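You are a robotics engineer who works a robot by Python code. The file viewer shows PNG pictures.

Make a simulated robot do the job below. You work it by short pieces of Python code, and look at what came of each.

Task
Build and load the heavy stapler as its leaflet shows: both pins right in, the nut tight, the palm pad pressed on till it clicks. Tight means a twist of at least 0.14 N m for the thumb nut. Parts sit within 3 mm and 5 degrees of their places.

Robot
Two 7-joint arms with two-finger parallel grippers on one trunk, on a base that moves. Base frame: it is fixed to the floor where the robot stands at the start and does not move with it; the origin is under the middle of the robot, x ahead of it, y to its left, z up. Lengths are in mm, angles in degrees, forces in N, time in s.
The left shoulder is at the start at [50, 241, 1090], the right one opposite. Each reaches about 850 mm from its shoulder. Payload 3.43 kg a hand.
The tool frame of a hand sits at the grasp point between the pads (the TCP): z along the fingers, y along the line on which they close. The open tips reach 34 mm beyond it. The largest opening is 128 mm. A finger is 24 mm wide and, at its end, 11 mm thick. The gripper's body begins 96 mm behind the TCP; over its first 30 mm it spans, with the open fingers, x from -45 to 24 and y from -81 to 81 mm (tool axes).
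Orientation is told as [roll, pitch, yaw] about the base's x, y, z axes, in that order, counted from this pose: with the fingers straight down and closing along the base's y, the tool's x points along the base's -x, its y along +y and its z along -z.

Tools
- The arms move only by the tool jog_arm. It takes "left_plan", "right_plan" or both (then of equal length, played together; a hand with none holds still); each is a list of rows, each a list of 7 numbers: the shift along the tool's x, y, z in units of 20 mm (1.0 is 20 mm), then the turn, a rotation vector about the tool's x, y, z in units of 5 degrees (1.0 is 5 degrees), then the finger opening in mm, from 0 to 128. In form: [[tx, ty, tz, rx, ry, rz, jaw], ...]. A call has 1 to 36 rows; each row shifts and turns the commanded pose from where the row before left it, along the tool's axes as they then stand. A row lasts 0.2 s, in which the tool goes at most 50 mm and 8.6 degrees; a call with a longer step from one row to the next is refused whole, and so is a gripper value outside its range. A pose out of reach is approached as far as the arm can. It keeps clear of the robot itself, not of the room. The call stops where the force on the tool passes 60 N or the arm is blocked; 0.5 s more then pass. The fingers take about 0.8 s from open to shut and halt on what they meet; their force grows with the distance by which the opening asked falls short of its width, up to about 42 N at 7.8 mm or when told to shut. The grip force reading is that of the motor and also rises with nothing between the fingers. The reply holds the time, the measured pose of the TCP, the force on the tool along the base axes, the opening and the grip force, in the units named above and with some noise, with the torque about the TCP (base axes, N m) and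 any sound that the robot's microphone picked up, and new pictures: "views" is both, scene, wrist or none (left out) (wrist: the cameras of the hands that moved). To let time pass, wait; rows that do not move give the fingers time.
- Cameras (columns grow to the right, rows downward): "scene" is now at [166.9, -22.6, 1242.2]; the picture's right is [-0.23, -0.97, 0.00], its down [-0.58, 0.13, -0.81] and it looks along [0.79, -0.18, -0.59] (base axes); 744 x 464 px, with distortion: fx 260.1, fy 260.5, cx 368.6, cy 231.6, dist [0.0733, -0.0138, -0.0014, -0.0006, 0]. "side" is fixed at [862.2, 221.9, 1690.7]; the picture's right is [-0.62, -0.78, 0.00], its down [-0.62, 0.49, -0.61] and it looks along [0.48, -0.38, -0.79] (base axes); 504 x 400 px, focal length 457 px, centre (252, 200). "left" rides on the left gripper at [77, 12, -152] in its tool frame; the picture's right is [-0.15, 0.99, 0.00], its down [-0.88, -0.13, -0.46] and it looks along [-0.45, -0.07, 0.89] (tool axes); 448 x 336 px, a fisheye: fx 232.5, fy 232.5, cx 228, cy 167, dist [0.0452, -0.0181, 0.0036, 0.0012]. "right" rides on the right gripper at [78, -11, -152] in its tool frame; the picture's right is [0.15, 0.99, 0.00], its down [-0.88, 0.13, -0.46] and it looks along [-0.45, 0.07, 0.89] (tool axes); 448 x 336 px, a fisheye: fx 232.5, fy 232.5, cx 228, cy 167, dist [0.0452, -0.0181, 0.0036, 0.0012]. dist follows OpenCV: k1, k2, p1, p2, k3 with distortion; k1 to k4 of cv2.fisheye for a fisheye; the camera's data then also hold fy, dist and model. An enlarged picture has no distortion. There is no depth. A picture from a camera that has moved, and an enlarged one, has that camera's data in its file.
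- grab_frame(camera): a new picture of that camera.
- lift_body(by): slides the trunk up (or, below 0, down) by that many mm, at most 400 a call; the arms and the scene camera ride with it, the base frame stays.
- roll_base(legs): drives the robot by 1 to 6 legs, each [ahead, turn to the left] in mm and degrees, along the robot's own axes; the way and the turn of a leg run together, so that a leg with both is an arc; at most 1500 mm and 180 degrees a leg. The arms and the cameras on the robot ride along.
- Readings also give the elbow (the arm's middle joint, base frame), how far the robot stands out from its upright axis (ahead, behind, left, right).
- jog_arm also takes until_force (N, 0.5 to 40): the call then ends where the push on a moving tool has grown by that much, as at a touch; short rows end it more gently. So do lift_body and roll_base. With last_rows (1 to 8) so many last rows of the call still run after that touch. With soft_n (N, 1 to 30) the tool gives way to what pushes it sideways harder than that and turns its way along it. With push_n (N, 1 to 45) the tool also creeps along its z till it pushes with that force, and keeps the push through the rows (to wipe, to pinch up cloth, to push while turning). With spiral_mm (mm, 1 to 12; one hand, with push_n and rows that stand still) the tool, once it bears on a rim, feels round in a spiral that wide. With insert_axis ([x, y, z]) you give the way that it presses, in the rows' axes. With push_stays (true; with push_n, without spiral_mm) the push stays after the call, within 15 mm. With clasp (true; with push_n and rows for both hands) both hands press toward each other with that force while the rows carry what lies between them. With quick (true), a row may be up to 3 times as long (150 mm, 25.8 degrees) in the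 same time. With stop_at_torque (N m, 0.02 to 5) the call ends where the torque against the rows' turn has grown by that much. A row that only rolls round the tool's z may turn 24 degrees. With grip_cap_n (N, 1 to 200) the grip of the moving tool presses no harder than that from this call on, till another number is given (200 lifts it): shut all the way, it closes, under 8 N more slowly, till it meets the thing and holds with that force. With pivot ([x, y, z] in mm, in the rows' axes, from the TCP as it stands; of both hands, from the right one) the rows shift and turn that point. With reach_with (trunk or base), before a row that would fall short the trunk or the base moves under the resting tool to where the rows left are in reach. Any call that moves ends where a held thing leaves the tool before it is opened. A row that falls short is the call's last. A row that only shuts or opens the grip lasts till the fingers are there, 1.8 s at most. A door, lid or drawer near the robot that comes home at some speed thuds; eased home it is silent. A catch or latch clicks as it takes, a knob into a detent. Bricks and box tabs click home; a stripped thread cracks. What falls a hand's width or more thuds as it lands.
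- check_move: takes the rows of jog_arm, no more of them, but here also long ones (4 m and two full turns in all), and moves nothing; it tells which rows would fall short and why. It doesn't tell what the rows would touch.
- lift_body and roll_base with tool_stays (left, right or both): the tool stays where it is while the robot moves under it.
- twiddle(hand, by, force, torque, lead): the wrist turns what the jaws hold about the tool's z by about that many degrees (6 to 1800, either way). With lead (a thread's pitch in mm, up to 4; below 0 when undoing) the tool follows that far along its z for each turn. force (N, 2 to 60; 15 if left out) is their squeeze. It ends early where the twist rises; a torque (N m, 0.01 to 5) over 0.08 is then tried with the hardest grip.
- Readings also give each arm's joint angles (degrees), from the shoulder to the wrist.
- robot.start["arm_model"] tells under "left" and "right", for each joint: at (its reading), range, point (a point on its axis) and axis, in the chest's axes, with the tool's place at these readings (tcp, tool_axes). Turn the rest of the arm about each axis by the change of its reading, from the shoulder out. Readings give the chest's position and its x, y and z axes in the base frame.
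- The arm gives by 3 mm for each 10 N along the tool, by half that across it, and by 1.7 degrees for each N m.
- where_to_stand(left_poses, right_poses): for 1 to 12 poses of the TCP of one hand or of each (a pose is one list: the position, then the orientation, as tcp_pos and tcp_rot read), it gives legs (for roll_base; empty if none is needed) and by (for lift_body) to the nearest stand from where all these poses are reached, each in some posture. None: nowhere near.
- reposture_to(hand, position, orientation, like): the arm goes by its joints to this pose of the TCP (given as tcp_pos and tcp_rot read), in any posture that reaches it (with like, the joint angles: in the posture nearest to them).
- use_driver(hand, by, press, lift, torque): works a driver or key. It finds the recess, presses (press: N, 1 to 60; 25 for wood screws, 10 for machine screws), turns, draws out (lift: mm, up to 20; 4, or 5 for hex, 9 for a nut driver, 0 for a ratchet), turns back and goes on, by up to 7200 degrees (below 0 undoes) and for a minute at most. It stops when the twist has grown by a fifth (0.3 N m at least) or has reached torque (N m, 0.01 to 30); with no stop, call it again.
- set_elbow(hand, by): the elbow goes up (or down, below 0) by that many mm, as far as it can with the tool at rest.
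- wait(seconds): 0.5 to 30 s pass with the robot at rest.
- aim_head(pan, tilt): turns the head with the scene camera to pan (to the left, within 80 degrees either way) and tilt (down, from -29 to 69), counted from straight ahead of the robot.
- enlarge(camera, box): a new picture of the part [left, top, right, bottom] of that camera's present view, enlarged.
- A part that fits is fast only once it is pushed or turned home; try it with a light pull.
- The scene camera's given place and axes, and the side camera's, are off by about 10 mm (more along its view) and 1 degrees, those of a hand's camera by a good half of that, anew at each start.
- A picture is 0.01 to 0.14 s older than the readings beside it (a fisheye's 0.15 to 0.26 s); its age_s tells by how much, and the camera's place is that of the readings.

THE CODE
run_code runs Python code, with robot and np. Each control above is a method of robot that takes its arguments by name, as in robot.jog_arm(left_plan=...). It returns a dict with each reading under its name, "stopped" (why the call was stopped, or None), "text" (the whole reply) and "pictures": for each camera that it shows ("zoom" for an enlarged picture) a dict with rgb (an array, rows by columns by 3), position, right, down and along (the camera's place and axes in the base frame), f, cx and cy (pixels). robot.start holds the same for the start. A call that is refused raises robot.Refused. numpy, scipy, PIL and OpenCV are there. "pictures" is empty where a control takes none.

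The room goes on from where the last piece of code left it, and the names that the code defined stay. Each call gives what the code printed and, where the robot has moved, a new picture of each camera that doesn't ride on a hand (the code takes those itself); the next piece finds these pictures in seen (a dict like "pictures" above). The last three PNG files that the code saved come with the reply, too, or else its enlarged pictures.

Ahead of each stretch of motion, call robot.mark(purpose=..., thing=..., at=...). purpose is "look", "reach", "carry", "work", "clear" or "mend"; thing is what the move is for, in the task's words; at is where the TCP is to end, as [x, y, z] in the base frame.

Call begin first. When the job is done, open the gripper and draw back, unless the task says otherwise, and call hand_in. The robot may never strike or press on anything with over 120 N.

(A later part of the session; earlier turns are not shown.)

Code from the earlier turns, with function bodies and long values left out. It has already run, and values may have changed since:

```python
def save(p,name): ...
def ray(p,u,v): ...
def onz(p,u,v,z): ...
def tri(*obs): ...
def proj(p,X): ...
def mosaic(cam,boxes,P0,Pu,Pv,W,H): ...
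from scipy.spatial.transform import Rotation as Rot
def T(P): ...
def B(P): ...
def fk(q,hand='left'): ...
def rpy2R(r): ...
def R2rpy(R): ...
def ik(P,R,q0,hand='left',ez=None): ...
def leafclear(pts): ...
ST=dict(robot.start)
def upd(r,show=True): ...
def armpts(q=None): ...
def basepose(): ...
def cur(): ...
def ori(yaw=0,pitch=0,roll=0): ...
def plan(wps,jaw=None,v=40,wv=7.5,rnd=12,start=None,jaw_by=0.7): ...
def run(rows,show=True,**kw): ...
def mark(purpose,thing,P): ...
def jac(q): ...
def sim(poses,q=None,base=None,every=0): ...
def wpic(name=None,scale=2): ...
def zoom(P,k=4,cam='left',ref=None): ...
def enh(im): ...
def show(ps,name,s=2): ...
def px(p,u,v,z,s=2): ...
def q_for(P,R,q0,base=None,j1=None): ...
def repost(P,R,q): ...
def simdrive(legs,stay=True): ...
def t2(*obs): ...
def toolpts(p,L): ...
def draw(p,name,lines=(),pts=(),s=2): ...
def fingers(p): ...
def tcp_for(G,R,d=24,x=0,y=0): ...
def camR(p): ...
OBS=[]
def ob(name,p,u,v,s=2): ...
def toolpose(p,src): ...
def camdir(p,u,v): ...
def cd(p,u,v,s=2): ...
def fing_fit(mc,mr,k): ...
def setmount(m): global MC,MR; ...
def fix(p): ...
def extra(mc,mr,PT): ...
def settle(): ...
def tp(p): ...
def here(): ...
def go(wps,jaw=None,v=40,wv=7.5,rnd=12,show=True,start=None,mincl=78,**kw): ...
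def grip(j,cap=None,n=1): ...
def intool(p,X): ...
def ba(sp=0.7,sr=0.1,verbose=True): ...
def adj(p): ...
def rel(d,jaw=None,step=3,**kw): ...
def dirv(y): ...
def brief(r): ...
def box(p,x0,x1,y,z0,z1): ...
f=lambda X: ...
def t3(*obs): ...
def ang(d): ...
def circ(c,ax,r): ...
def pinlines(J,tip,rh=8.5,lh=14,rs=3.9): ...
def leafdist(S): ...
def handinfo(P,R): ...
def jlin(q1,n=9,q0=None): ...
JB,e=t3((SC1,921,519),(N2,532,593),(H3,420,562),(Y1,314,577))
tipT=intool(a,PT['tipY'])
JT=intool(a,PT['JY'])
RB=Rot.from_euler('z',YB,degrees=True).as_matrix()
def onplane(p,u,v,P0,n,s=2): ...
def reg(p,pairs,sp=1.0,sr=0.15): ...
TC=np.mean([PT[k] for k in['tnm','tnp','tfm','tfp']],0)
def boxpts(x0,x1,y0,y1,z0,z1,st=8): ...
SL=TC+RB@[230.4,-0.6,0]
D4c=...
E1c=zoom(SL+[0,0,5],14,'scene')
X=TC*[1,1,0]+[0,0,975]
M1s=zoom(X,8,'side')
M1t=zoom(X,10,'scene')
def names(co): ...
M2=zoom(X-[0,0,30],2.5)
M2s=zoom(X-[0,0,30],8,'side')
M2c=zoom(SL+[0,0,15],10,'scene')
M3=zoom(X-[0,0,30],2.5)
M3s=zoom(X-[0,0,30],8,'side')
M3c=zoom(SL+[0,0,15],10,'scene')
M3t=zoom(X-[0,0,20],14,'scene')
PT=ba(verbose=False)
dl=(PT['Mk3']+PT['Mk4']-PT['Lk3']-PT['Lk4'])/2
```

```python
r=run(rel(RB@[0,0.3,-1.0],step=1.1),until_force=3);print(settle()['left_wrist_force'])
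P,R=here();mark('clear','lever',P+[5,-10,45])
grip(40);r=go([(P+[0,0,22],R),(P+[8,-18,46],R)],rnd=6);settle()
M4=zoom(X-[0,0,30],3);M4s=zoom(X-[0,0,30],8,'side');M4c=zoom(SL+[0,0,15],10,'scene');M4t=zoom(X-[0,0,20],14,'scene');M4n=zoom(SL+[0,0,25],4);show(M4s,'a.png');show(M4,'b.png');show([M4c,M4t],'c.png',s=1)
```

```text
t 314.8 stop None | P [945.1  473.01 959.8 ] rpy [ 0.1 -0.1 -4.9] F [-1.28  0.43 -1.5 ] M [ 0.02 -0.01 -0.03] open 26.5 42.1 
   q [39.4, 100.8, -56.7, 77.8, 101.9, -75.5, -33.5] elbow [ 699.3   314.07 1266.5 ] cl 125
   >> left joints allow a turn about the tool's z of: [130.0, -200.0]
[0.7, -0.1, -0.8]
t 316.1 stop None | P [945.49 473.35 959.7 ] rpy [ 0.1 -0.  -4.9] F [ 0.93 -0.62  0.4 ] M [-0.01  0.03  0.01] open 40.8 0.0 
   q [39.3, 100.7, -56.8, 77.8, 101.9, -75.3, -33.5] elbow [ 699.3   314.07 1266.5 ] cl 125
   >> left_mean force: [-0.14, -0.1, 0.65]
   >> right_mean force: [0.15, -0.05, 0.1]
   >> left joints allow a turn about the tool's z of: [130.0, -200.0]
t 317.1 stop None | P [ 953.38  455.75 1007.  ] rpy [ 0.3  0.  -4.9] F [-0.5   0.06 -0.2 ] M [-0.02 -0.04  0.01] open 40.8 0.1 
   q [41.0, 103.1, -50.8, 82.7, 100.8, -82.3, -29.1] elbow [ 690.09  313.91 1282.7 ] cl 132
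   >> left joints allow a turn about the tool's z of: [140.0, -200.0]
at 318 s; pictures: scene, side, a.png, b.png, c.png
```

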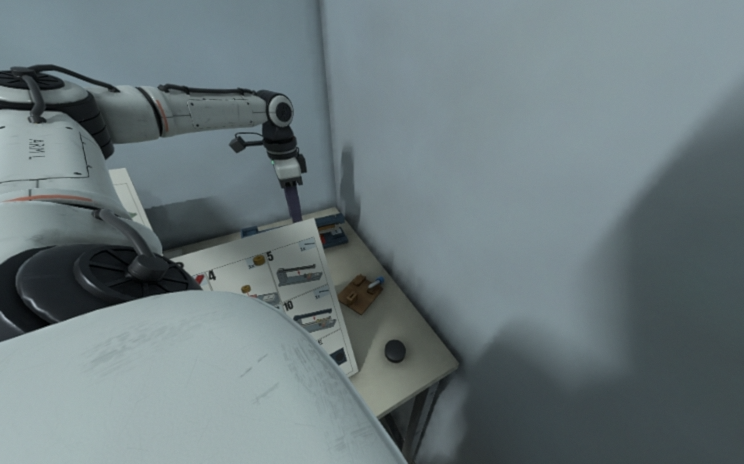

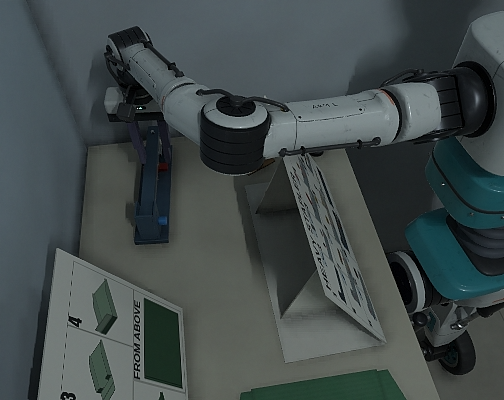

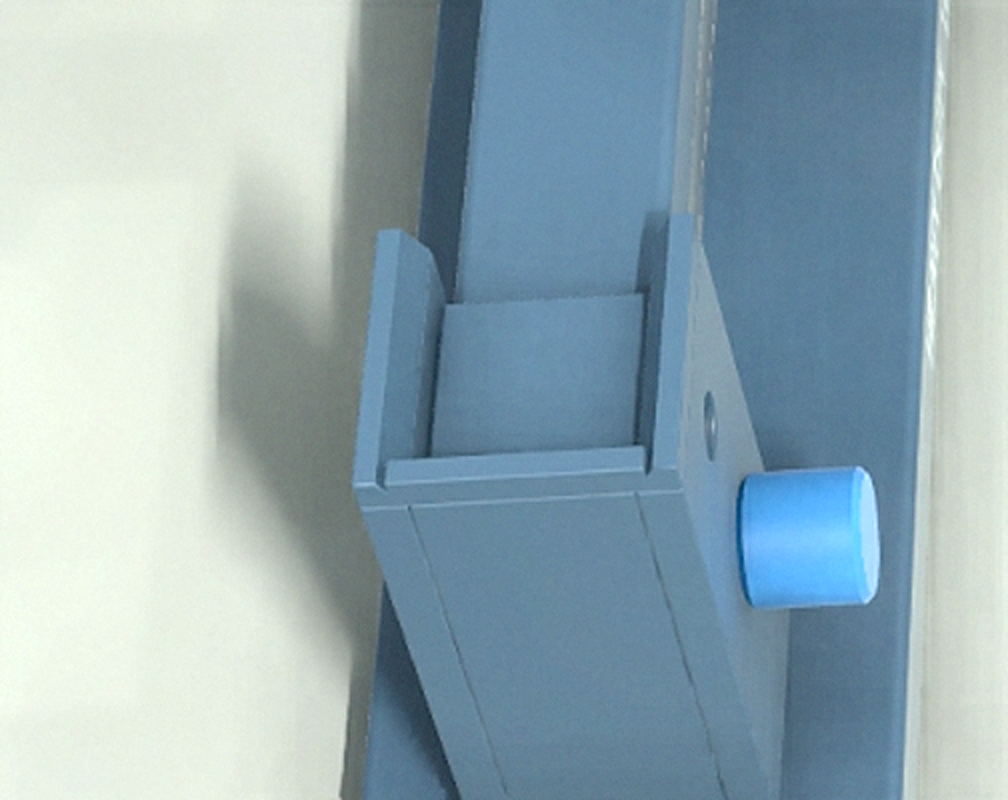

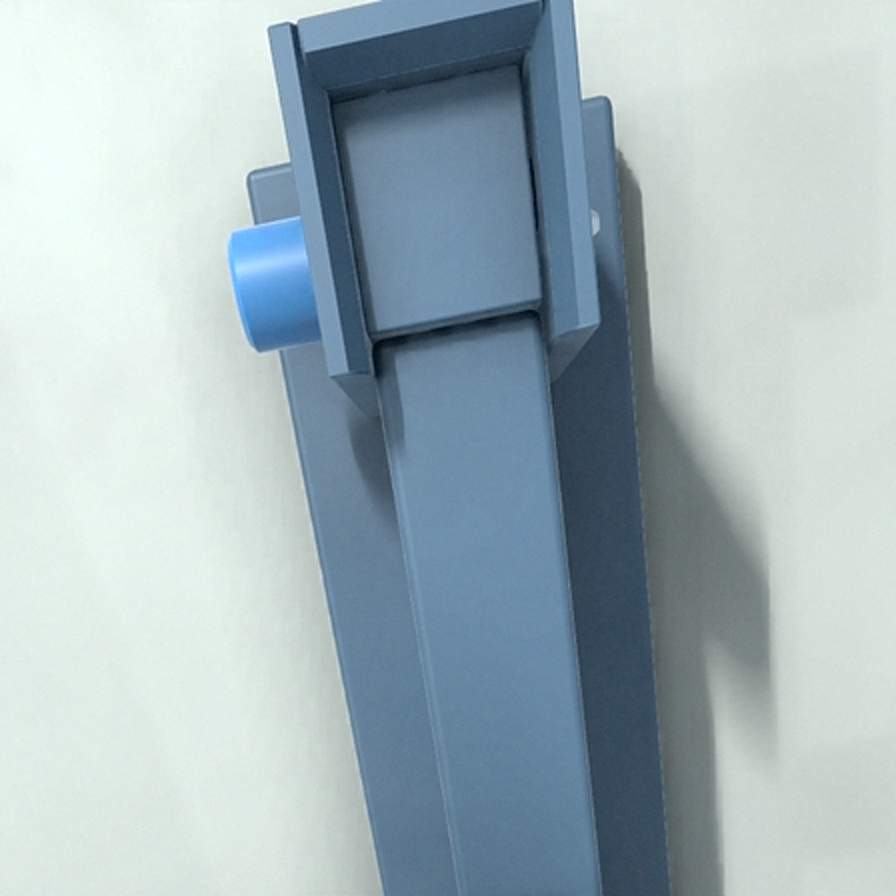

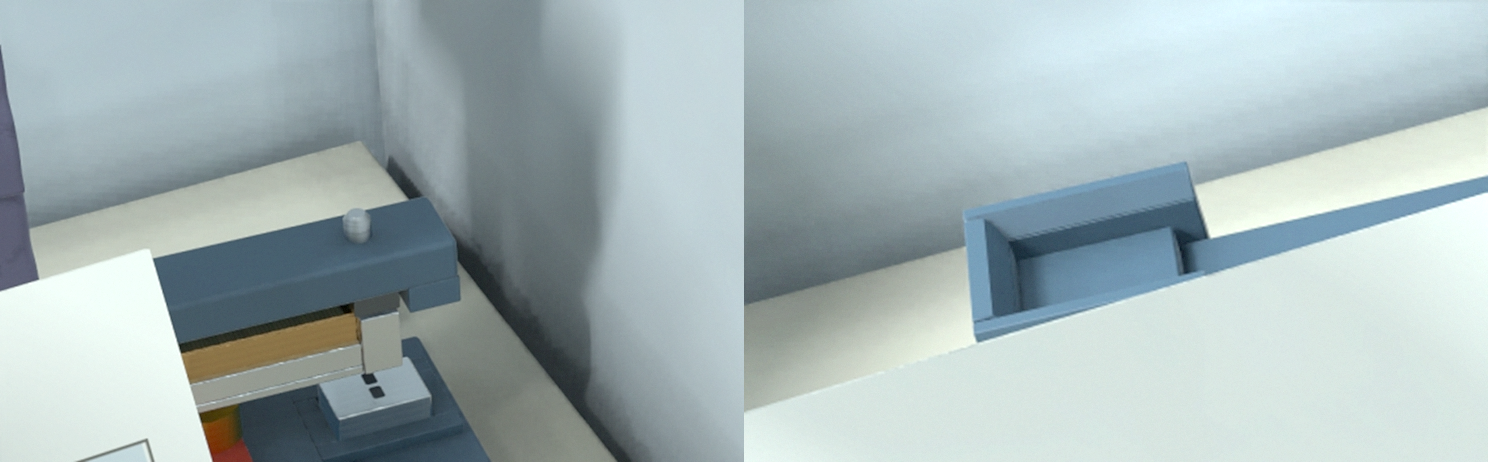

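```python
Bc=zoom(JB,14,'scene');show(Bc,'a.png')
print(JB,PT['pB'],tipT,JT,[k for k in PT if k.lower().startswith(('j','pb','hb'))])
for pit in(-6,-8,-10):
  for rl in(-8,-4,0,4,8):
    ax_=dirv(26.3)*np.cos(np.radians(24.5))-np.array([0,0,1])*np.sin(np.radians(24.5))
    R=ori(26.3,pit);G=JB+14*dirv(26.3);G[2]=865.5;P=G-34*R[:,2];Q=Rot.from_rotvec(ax_*rl,degrees=True).as_matrix();P=JB+Q@(P-JB);R=Q@R
    out=[]
    for j1,q0 in((-45,[-45,110,20,100,130,-40,0]),(120,[120,100,-120,100,90,-90,0])):
        q,e=q_for(P,R,q0,j1=j1);out.append((q.round().tolist(),round(e,1),round(leafclear(armpts(q)))))
    print(pit,rl,P.round(1),handinfo(P,R),out)
```

```text
[1084.86  238.96  876.34] [1046.72  220.29  895.33] [57.82  0.44  0.33] [14.61  0.37 21.11] ['JY', 'pB']
-6 -8 [1092.6  246.7  899.1] umax 1131 wmax 324 zmin 861 leaf 32 [([-45.0, 110.0, 15.0, 105.0, 98.0, -47.0, 46.0], np.float64(0.0), 82), ([120.0, 78.0, -143.0, 105.0, 91.0, -57.0, 47.0], np.float64(0.0), 74)]
-6 -4 [1093.4  245.2  899.3] umax 1134 wmax 316 zmin 862 leaf 32 [([-45.0, 116.0, 12.0, 106.0, 99.0, -45.0, 48.0], np.float64(0.0), 87), ([120.0, 75.0, -143.0, 106.0, 88.0, -58.0, 49.0], np.float64(0.0), 73)]
-6 0 [1094.2  243.6  899.3] umax 1136 wmax 309 zmin 864 leaf 33 [([-45.0, 124.0, 8.0, 106.0, 101.0, -41.0, 50.0], np.float64(0.0), 96), ([120.0, 72.0, -144.0, 106.0, 87.0, -59.0, 51.0], np.float64(0.0), 74)]
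-6 4 [1095.   242.   899.3] umax 1139 wmax 302 zmin 862 leaf 33 [([-45.0, 138.0, -0.0, 107.0, 110.0, -32.0, 48.0], np.float64(0.0), 114), ([120.0, 69.0, -145.0, 107.0, 85.0, -60.0, 53.0], np.float64(0.0), 77)]
-6 8 [1095.7  240.4  899.1] umax 1142 wmax 295 zmin 861 leaf 35 [([-47.0, 142.0, -0.0, 107.0, 108.0, -32.0, 51.0], np.float64(0.0), 122), ([120.0, 65.0, -147.0, 107.0, 84.0, -61.0, 55.0], np.float64(0.0), 82)]
-8 -8 [1091.6  246.1  899. ] umax 1127 wmax 321 zmin 860 leaf 27 [([-45.0, 107.0, 17.0, 107.0, 92.0, -48.0, 49.0], np.float64(0.0), 73), ([120.0, 80.0, -142.0, 107.0, 87.0, -56.0, 49.0], np.float64(0.0), 67)]
-8 -4 [1092.4  244.6  899.1] umax 1130 wmax 313 zmin 862 leaf 27 [([-45.0, 112.0, 15.0, 108.0, 92.0, -47.0, 52.0], np.float64(0.0), 77), ([120.0, 77.0, -143.0, 108.0, 85.0, -58.0, 51.0], np.float64(0.0), 67)]
-8 0 [1093.2  243.1  899.2] umax 1132 wmax 307 zmin 864 leaf 27 [([-45.0, 119.0, 11.0, 108.0, 93.0, -44.0, 54.0], np.float64(0.0), 85), ([120.0, 74.0, -144.0, 108.0, 83.0, -59.0, 53.0], np.float64(0.0), 67)]
-8 4 [1093.9  241.5  899.1] umax 1134 wmax 300 zmin 862 leaf 27 [([-45.0, 130.0, 5.0, 109.0, 96.0, -38.0, 56.0], np.float64(0.0), 99), ([120.0, 71.0, -145.0, 109.0, 81.0, -60.0, 55.0], np.float64(0.0), 70)]
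-8 8 [1094.6  240.   899. ] umax 1137 wmax 293 zmin 860 leaf 28 [([-46.0, 141.0, 0.0, 109.0, 101.0, -31.0, 57.0], np.float64(0.0), 116), ([120.0, 67.0, -146.0, 109.0, 80.0, -61.0, 57.0], np.float64(0.0), 75)]
-10 -8 [1090.5  245.5  898.8] umax 1123 wmax 318 zmin 860 leaf 21 [([-45.0, 104.0, 19.0, 109.0, 87.0, -50.0, 52.0], np.float64(0.0), 65), ([120.0, 82.0, -142.0, 109.0, 83.0, -56.0, 51.0], np.float64(0.0), 60)]
-10 -4 [1091.4  244.   898.9] umax 1126 wmax 311 zmin 862 leaf 22 [([-45.0, 109.0, 16.0, 110.0, 86.0, -48.0, 55.0], np.float64(0.0), 68), ([120.0, 79.0, -143.0, 110.0, 81.0, -57.0, 53.0], np.float64(0.0), 59)]
-10 0 [1092.1  242.5  899. ] umax 1128 wmax 305 zmin 863 leaf 22 [([-45.0, 115.0, 13.0, 110.0, 86.0, -46.0, 57.0], np.float64(0.0), 75), ([120.0, 76.0, -144.0, 110.0, 79.0, -59.0, 55.0], np.float64(0.0), 61)]
-10 4 [1092.8  241.   898.9] umax 1130 wmax 298 zmin 862 leaf 22 [([-45.0, 124.0, 9.0, 111.0, 88.0, -42.0, 60.0], np.float64(0.0), 87), ([120.0, 72.0, -145.0, 111.0, 78.0, -60.0, 58.0], np.float64(0.0), 63)]
-10 8 [1093.5  239.5  898.8] umax 1133 wmax 291 zmin 860 leaf 22 [([-45.0, 139.0, 0.0, 111.0, 94.0, -31.0, 63.0], np.float64(0.0), 108), ([120.0, 69.0, -146.0, 111.0, 76.0, -61.0, 59.0], np.float64(0.0), 68)]
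at 318 s; pictures: a.png
```

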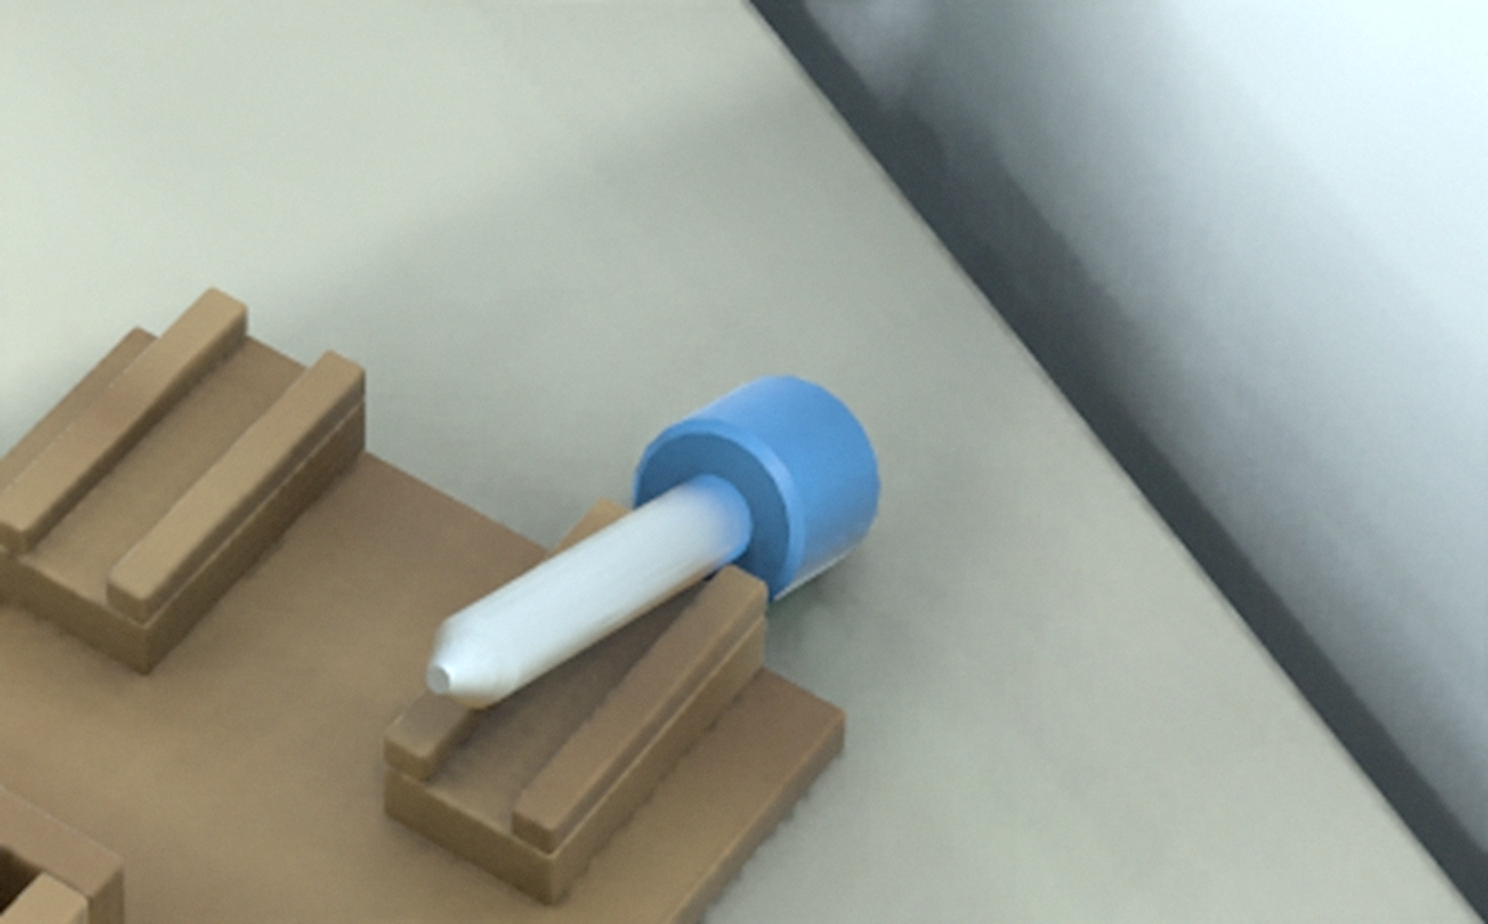

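```python
p=adj(Bc);print(onplane(p,712,517,PT['pB'],dirv(116.3)),px(p,712,517,875.3),px(p,439,679,895.3))
Rb=ori(26.3,-8);G=JB+14.3*dirv(26.3);G[2]=865.5;Pb=G-34*Rb[:,2];Pbp=Pb+[-1,6,45];print(Pb,handinfo(Pb,Rb),handinfo(Pbp,Rb))
for j1 in(10,0,-10,-20,-30,-40,-50,-60):
    for q0 in([j1,135,-25,108,140,-30,-10],[j1,110,15,108,90,-45,50]):
        q,e=q_for(Pb,Rb,q0,j1=j1);q2,e2=q_for(Pbp,Rb,q,j1=j1);print(j1,q.round(),round(e,1),round(leafclear(armpts(q))),'|',q2.round(),round(leafclear(armpts(q2))))
```

```text
[1090.06  241.71  869.83] [1087.51  237.57  875.3 ] [1048.64  217.7   895.3 ]
[1093.43  243.2   899.17] umax 1132 wmax 307 zmin 864 leaf 27 umax 1131 wmax 313 zmin 909 leaf 19
10 [-43. 132.  -0. 108. 104. -32.  51.] 0.6 98 | [-33. 127.  -0. 110. 105. -41.  47.] 117
10 [  11.   50.   -1.  108.   49. -104.   34.] 0.0 11 | [  15.   53.   -0.  110.   54. -110.   35.] 9
0 [-43. 132.  -0. 108. 104. -32.  51.] 0.5 98 | [-33. 127.  -0. 110. 106. -41.  47.] 117
0 [  10.   48.   -0.  108.   48. -105.   33.] 0.1 10 | [  15.   53.   -0.  110.   54. -110.   35.] 9
-10 [-43. 132.  -0. 108. 104. -31.  51.] 0.4 98 | [-33. 127.  -0. 110. 106. -41.  47.] 117
-10 [-43. 132.   0. 108. 104. -32.  51.] 0.4 98 | [-33. 127.  -0. 110. 106. -41.  47.] 117
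-20 [-43. 132.  -0. 108. 104. -31.  51.] 0.3 98 | [-33. 127.  -0. 110. 106. -41.  47.] 117
-20 [-43. 132.   0. 108. 104. -31.  51.] 0.3 98 | [-33. 127.  -0. 110. 106. -41.  47.] 117
-30 [-43. 132.  -0. 108. 104. -31.  51.] 0.2 98 | [-33. 127.  -0. 110. 106. -41.  47.] 117
-30 [-43. 132.   0. 108. 104. -31.  51.] 0.2 98 | [-33. 127.  -0. 110. 106. -41.  47.] 117
-40 [-43. 132.  -0. 108. 104. -31.  51.] 0.0 99 | [-36. 147. -13. 110. 137. -23.  27.] 128
-40 [-43. 132.   0. 108. 104. -32.  51.] 0.0 98 | [-36. 147. -13. 110. 137. -23.  27.] 128
-50 [-45. 147. -10. 108. 132. -17.  33.] 0.0 110 | [-36. 147. -13. 110. 137. -23.  27.] 128
-50 [-50. 112.  21. 108.  87. -52.  54.] 0.0 77 | [-50. 103.  34. 110.  86. -67.  50.] 91
-60 [-45. 147. -10. 108. 132. -17.  33.] 0.1 110 | [-36. 147. -13. 110. 137. -23.  27.] 128
-60 [-60. 106.  36. 108.  83. -59.  53.] 0.0 68 | [-60. 101.  47. 110.  84. -70.  50.] 87
at 318 s; pictures: none, as the robot has not moved
```

```python
print(Bc['position'],D4c['position'],M4c['position'],E1c['position'],adj(Bc).get('fixed'),px(adj(D4c),1056,468,895.3),onplane(adj(D4c),1252,351,PT['pB'],dirv(116.3)),px(adj(D4c),1252,351,875.3))
print(Bc['right'],D4c['right'])
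Pbp=Pb+[-3,24,42];qb,e=q_for(Pbp,Rb,[-40,115,12,106,100,-45,40],j1=-37);print(qb,e);jlin(qb,13)
```

```text
[1125.2 -492.1 1377.6] [1125.2 -492.1 1377.2] [1125.2 -492.1 1377.6] [1125.2 -492.2 1377.1] True [1046.62  220.3   895.3 ] [1085.58  239.49  875.55] [1085.7   239.67  875.3 ]
[ 0.53 -0.85  0.  ] [ 0.53 -0.85  0.  ]
[-37.   108.59  15.82 107.4   91.96 -58.75  46.54] 9.138651073546848e-05
[ 955.  454. 1007.] [ 0. -0. -5.] [ 691.  314. 1279.] 132 umax 1003 wmax 522 zmin 973 leaf 163
[ 966.  450. 1008.] [ 2. -0. -2.] [ 696.  313. 1285.] 136 umax 1012 wmax 513 zmin 973 leaf 155
[ 977.  444. 1008.] [ 4. -0.  2.] [ 702.  313. 1291.] 139 umax 1023 wmax 504 zmin 972 leaf 144
[ 990.  436. 1007.] [ 5. -1.  5.] [ 709.  313. 1297.] 142 umax 1036 wmax 494 zmin 971 leaf 134
[1003.  426. 1005.] [ 7. -2.  7.] [ 716.  313. 1302.] 145 umax 1049 wmax 483 zmin 968 leaf 125
[1016.  414. 1002.] [ 7. -3. 10.] [ 725.  313. 1306.] 147 umax 1062 wmax 470 zmin 964 leaf 118
[1030.  400.  997.] [ 8. -4. 12.] [ 734.  313. 1308.] 149 umax 1075 wmax 455 zmin 958 leaf 114
[1043.  383.  990.] [ 8. -5. 15.] [ 744.  313. 1310.] 150 umax 1087 wmax 438 zmin 952 leaf 102
[1055.  364.  982.] [ 7. -6. 17.] [ 754.  313. 1311.] 150 umax 1098 wmax 419 zmin 944 leaf 78
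[1067.  343.  973.] [ 6. -7. 19.] [ 764.  313. 1310.] 138 umax 1108 wmax 399 zmin 935 leaf 54
[1077.  319.  963.] [ 4. -8. 21.] [ 775.  313. 1308.] 125 umax 1117 wmax 377 zmin 925 leaf 34
[1085.  293.  952.] [ 2. -8. 24.] [ 786.  313. 1305.] 113 umax 1124 wmax 354 zmin 915 leaf 29
[1091.  265.  940.] [ 0. -8. 26.] [ 796.  312. 1301.] 101 umax 1130 wmax 329 zmin 905 leaf 25
at 318 s; pictures: none, as the robot has not moved
```

```python
print(px(Bc,439,679,895.3),px(D4c,1056,468,895.3))
JB=np.array([1085.5,239.4,875.5]);G=JB+14.3*dirv(26.3);G[2]=865.5;Pb=G-34*Rb[:,2]
Pbp=Pb+[-3,28,40];qb,e=q_for(Pbp,Rb,[-40,115,12,106,100,-45,40],j1=-36.5);print(qb,handinfo(Pbp,Rb))
mark('reach','pin',Pb);repost(Pbp,Rb,qb);settle()
w=wpic();N1=zoom(JB-10*dirv(26.3),3,ref=w);N1s=zoom(JB-10*dirv(26.3),8,'side');N1c=zoom(JB+[0,0,100],2.5,'scene');print(tp(w)[0],R2rpy(tp(w)[1]))
draw(fix(N1),'a.png',lines=fingers(fix(N1)),pts=[JB,PT['pB']]);show(N1c,'b.png')
```

```text
[1039.33  217.75  895.3 ] [1039.07  217.69  895.3 ]
[-36.5  109.62  14.04 106.54  93.08 -57.24  45.57] umax 1130 wmax 335 zmin 904 leaf 28
t 320.8 stop None | P [1091.08  271.47  938.6 ] rpy [-0.1 -8.2 26.3] F [0.09 0.05 0.  ] M [ 0.01 -0.   -0.02] open 40.8 0.0 
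   q [-35.7, 109.6, 13.4, 106.4, 93.4, -57.3, 45.2] elbow [ 798.08  309.87 1304.7 ] cl 103
[1091.85  271.98  939.05] [ 0.05 -8.15 26.25]
at 321 s; pictures: scene, side, a.png, b.png
```

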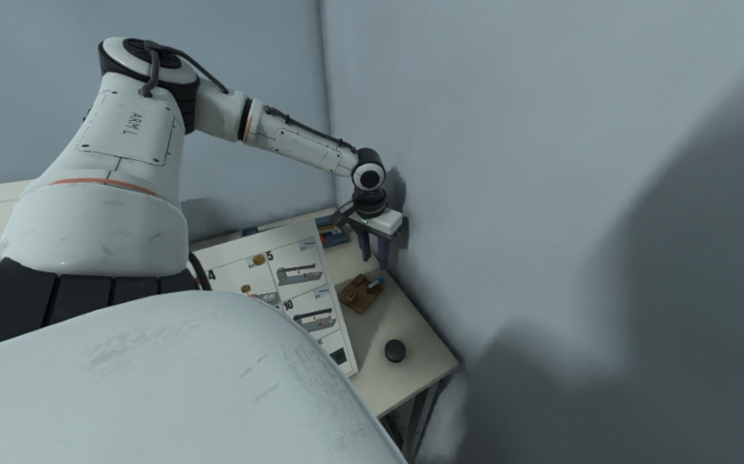

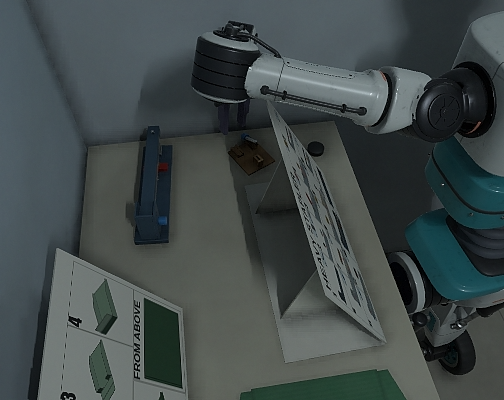

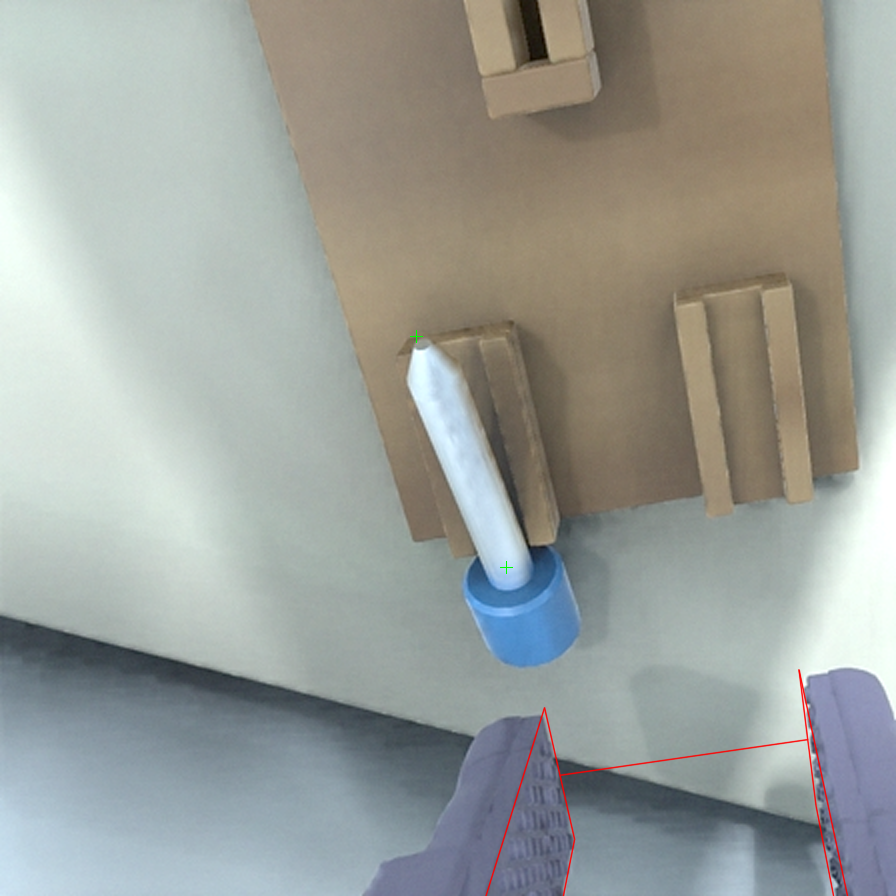

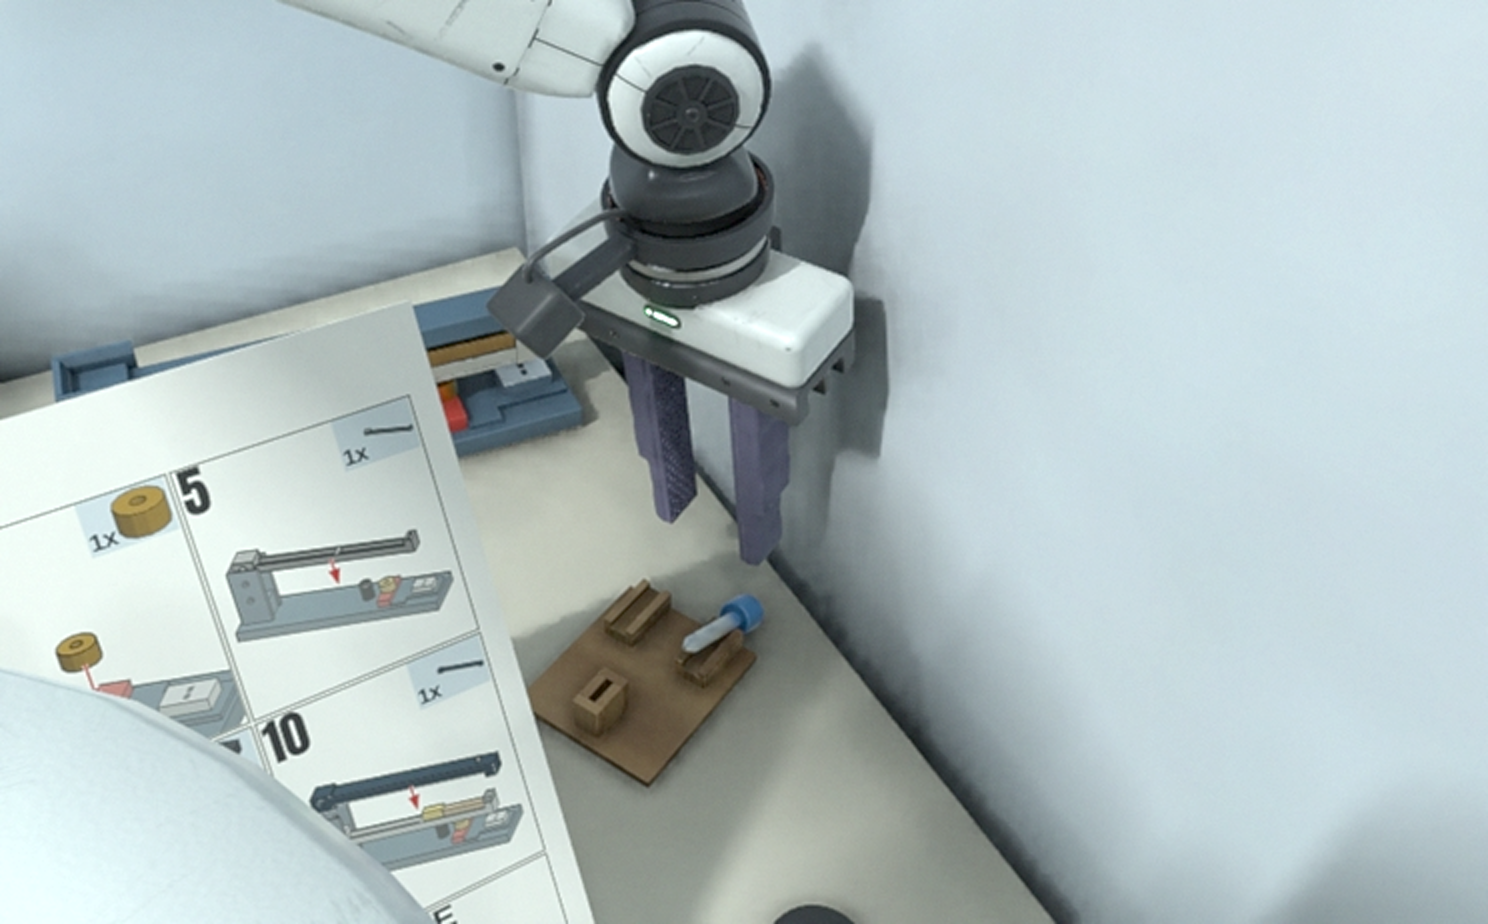

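```python
ob('pB',N1,421,344);ob('JBx',N1,513,573);ob('JBx',D4c,1252,351);ob('ho2',N1,595,82);ob('ho4',N1,489,118)
PT=ba(verbose=False);print(PT['pB'],PT['JBx'],np.linalg.norm(PT['pB']-PT['JBx']))
Pa,Ra=tp(adj(N1));Pf,Rf=tp(N1);print(Pa-Pf)
dd=PT['JBx']-PT['pB'];yb=np.degrees(np.arctan2(dd[1],dd[0]));print(yb,np.degrees(np.arcsin(-dd[2]/np.linalg.norm(dd))))
Rb=ori(yb,-8);G=PT['JBx']+14*dirv(yb);G[2]=865.5;Pb=G-34*Rb[:,2];print(Pb,handinfo(Pb,Rb))
wb=[(Pb+[0,2,22],Rb),(Pb+[0,0,3],Rb)];q=sim(plan(wb,start=(Pa,Ra))[1])
```

```text
cost 303.3 n 410 mount [0.47 3.   4.19 0.82 0.29 0.85] sd [0.32 0.25 0.97 0.06 0.06 0.05]
bad [('pA', 12, 2.7), ('pA', 7, 2.8), ('d2', 12, 2.9), ('ledm', 14, 2.6), ('st2', 19, 2.6), ('r1', 20, 3.4), ('tnp', 20, 3.4), ('tfp', 24, 2.7), ('ho2', 30, 4.0), ('ho2', 35, 3.4), ('ho4', 35, 3.0)]
[1046.79  220.45  895.63] [1085.81  240.    875.26] 48.157325967854234
[-0.48 -0.76 -0.38]
26.614158236768755 25.020550567432203
[1094.09  244.15  899.17] umax 1133 wmax 308 zmin 864 leaf 28
2 [1094.  244.  902.] [-46. 115.  16. 108.  90. -49.  54.] err 0.0 el [ 831.  304. 1310.] cl 83 min 83
at 321 s; pictures: none, as the robot has not moved
```

```python
del OBS[-2:];PT=ba(verbose=False);Pa,Ra=tp(adj(N1))
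r=go([(Pb+[0,2,22],Rb),(Pb+[0,0,0.5],Rb)],jaw=30,v=20,rnd=6,start=(Pa,Ra),until_force=4);settle()
w=wpic();N2=zoom(JB-10*dirv(26.3),3,ref=w);print(tp(w)[0],R2rpy(tp(w)[1]),intool(w,PT['JBx']))
draw(fix(N2),'a.png',lines=fingers(fix(N2)),pts=[PT['JBx'],PT['pB']]);show(zoom(JB,10,'scene'),'b.png')
```

```text
cost 279.7 n 408 mount [0.45 3.02 4.13 0.82 0.3  0.86] sd [0.32 0.25 0.97 0.06 0.06 0.05]
bad [('pA', 12, 2.7), ('pA', 7, 2.8), ('d2', 12, 2.9), ('ledm', 14, 2.6), ('st2', 19, 2.7), ('r1', 20, 3.5), ('tnp', 20, 3.4), ('tfp', 24, 2.7)]
t 323.7 stop None | P [1094.21  245.21  900.2 ] rpy [-0.1 -7.8 26.6] F [-0.75 -0.31 -0.6 ] M [ 0.01 -0.    0.  ] open 29.4 0.1 
   q [-46.4, 114.8, 16.1, 107.6, 90.7, -49.1, 53.0] elbow [ 829.55  300.55 1307.1 ] cl 82
   >> left joints allow a turn about the tool's z of: [220.0, -120.0]
[1092.18  243.01  901.12] [-0.23 -7.81 26.61] [10.52  0.32 24.67]
at 324 s; pictures: scene, side, a.png, b.png
```

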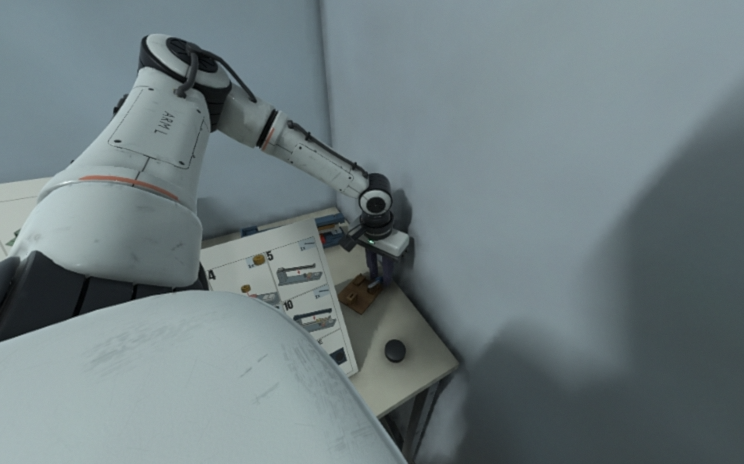

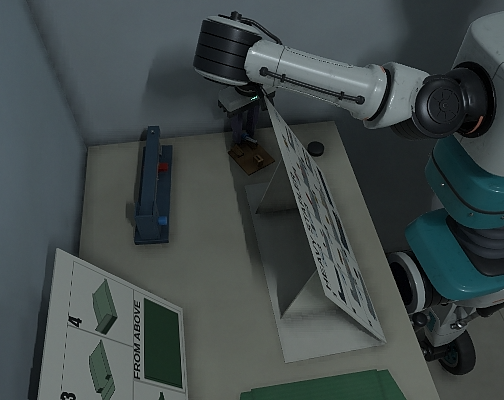

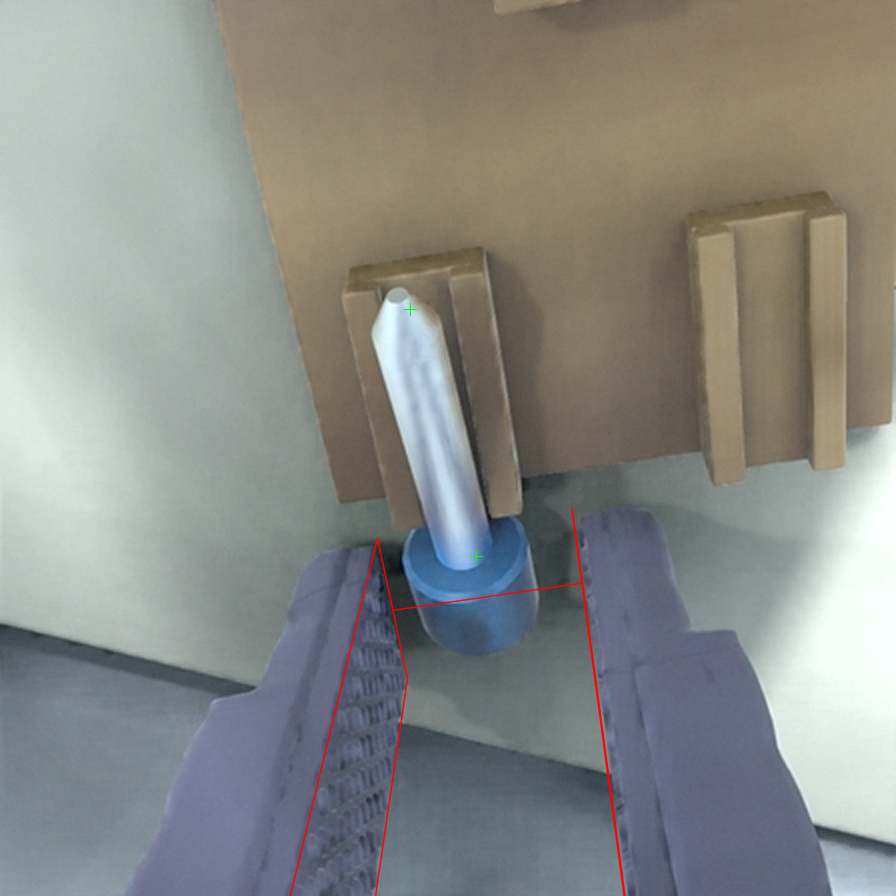

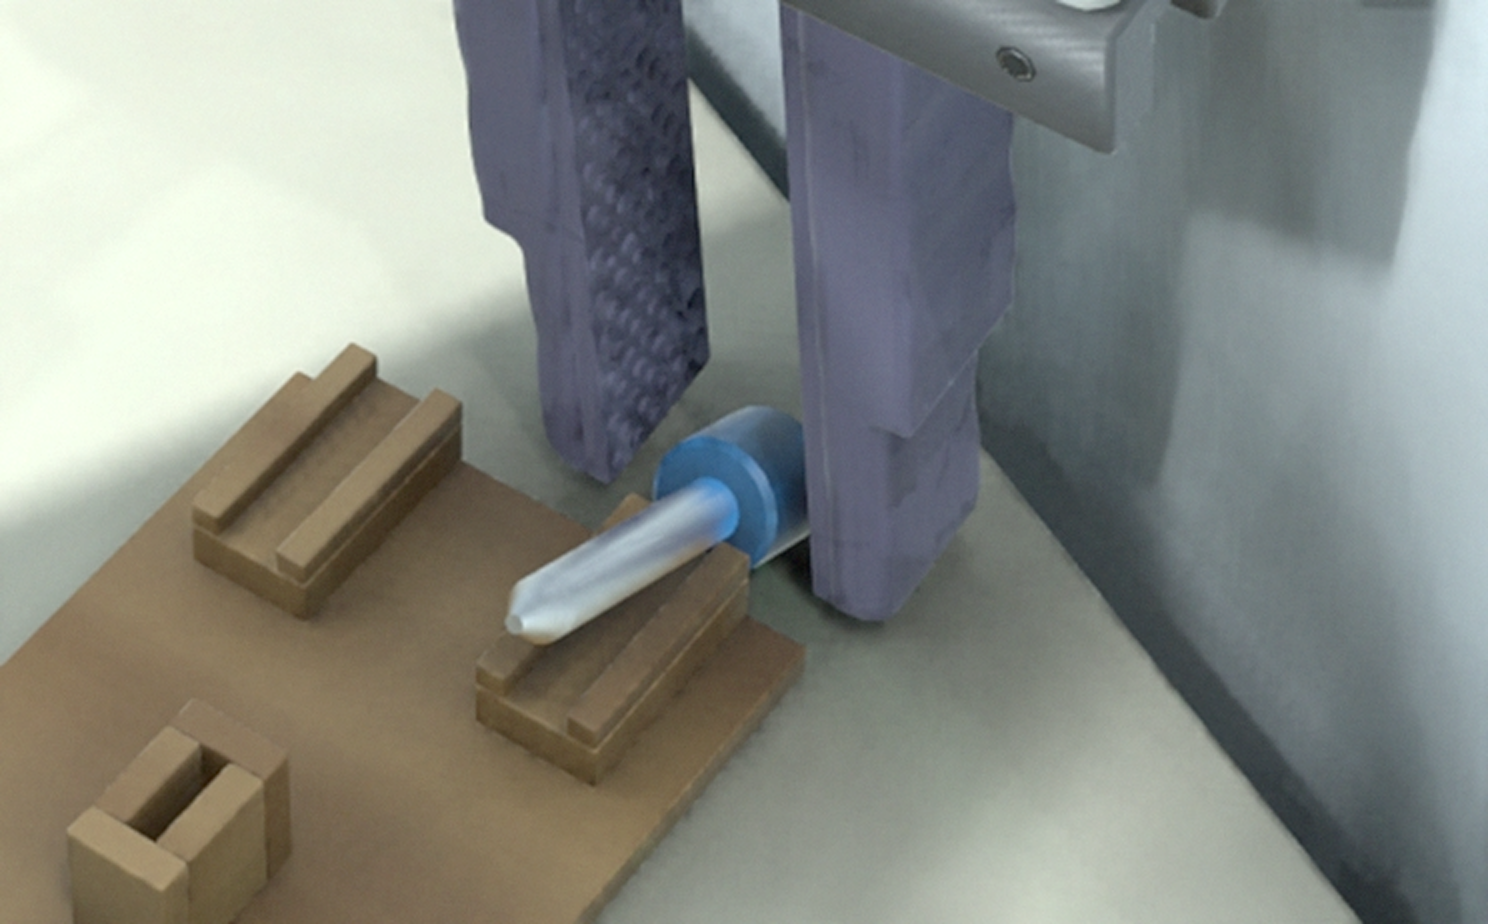

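```python
p=reg(N2,[('pB',398,296),('JBx',464,548)]);j=intool(p,PT['JBx']);print(j,intool(p,PT['pB']),tp(p)[0])
dv=tp(p)[1][:,1]*j[1]+[0,0,899.3-tp(p)[0][2]];print(dv)
r=run(rel(dv,jaw=0)+[[0,0,0,0,0,0,0]],grip_cap_n=38);settle()
N3=zoom(JB-10*dirv(26.3),4);N3c=zoom(JB,10,'scene');N3s=zoom(JB,10,'side');show(N3,'a.png');show(N3c,'b.png')
```

```text
reg [0.79 1.8  0.18] [0.04 0.03 0.06] 3.2
[12.04 -0.95 24.65] [52.49 -1.07 -1.4 ] [1092.97  244.81  901.3 ]
[ 0.42 -0.85 -1.99]
t 325.0 stop None | P [1093.32  243.32  898.8 ] rpy [-0.1 -7.9 26.5] F [ 0.01  0.58 -0.3 ] M [ 0.   -0.01  0.01] open 16.4 41.9 
   q [-47.0, 115.1, 16.2, 107.6, 90.5, -48.7, 53.4] elbow [ 833.01  303.78 1307.6 ] cl 81
   >> left joints allow a turn about the tool's z of: [220.0, -120.0]
at 326 s; pictures: scene, side, a.png, b.png
```

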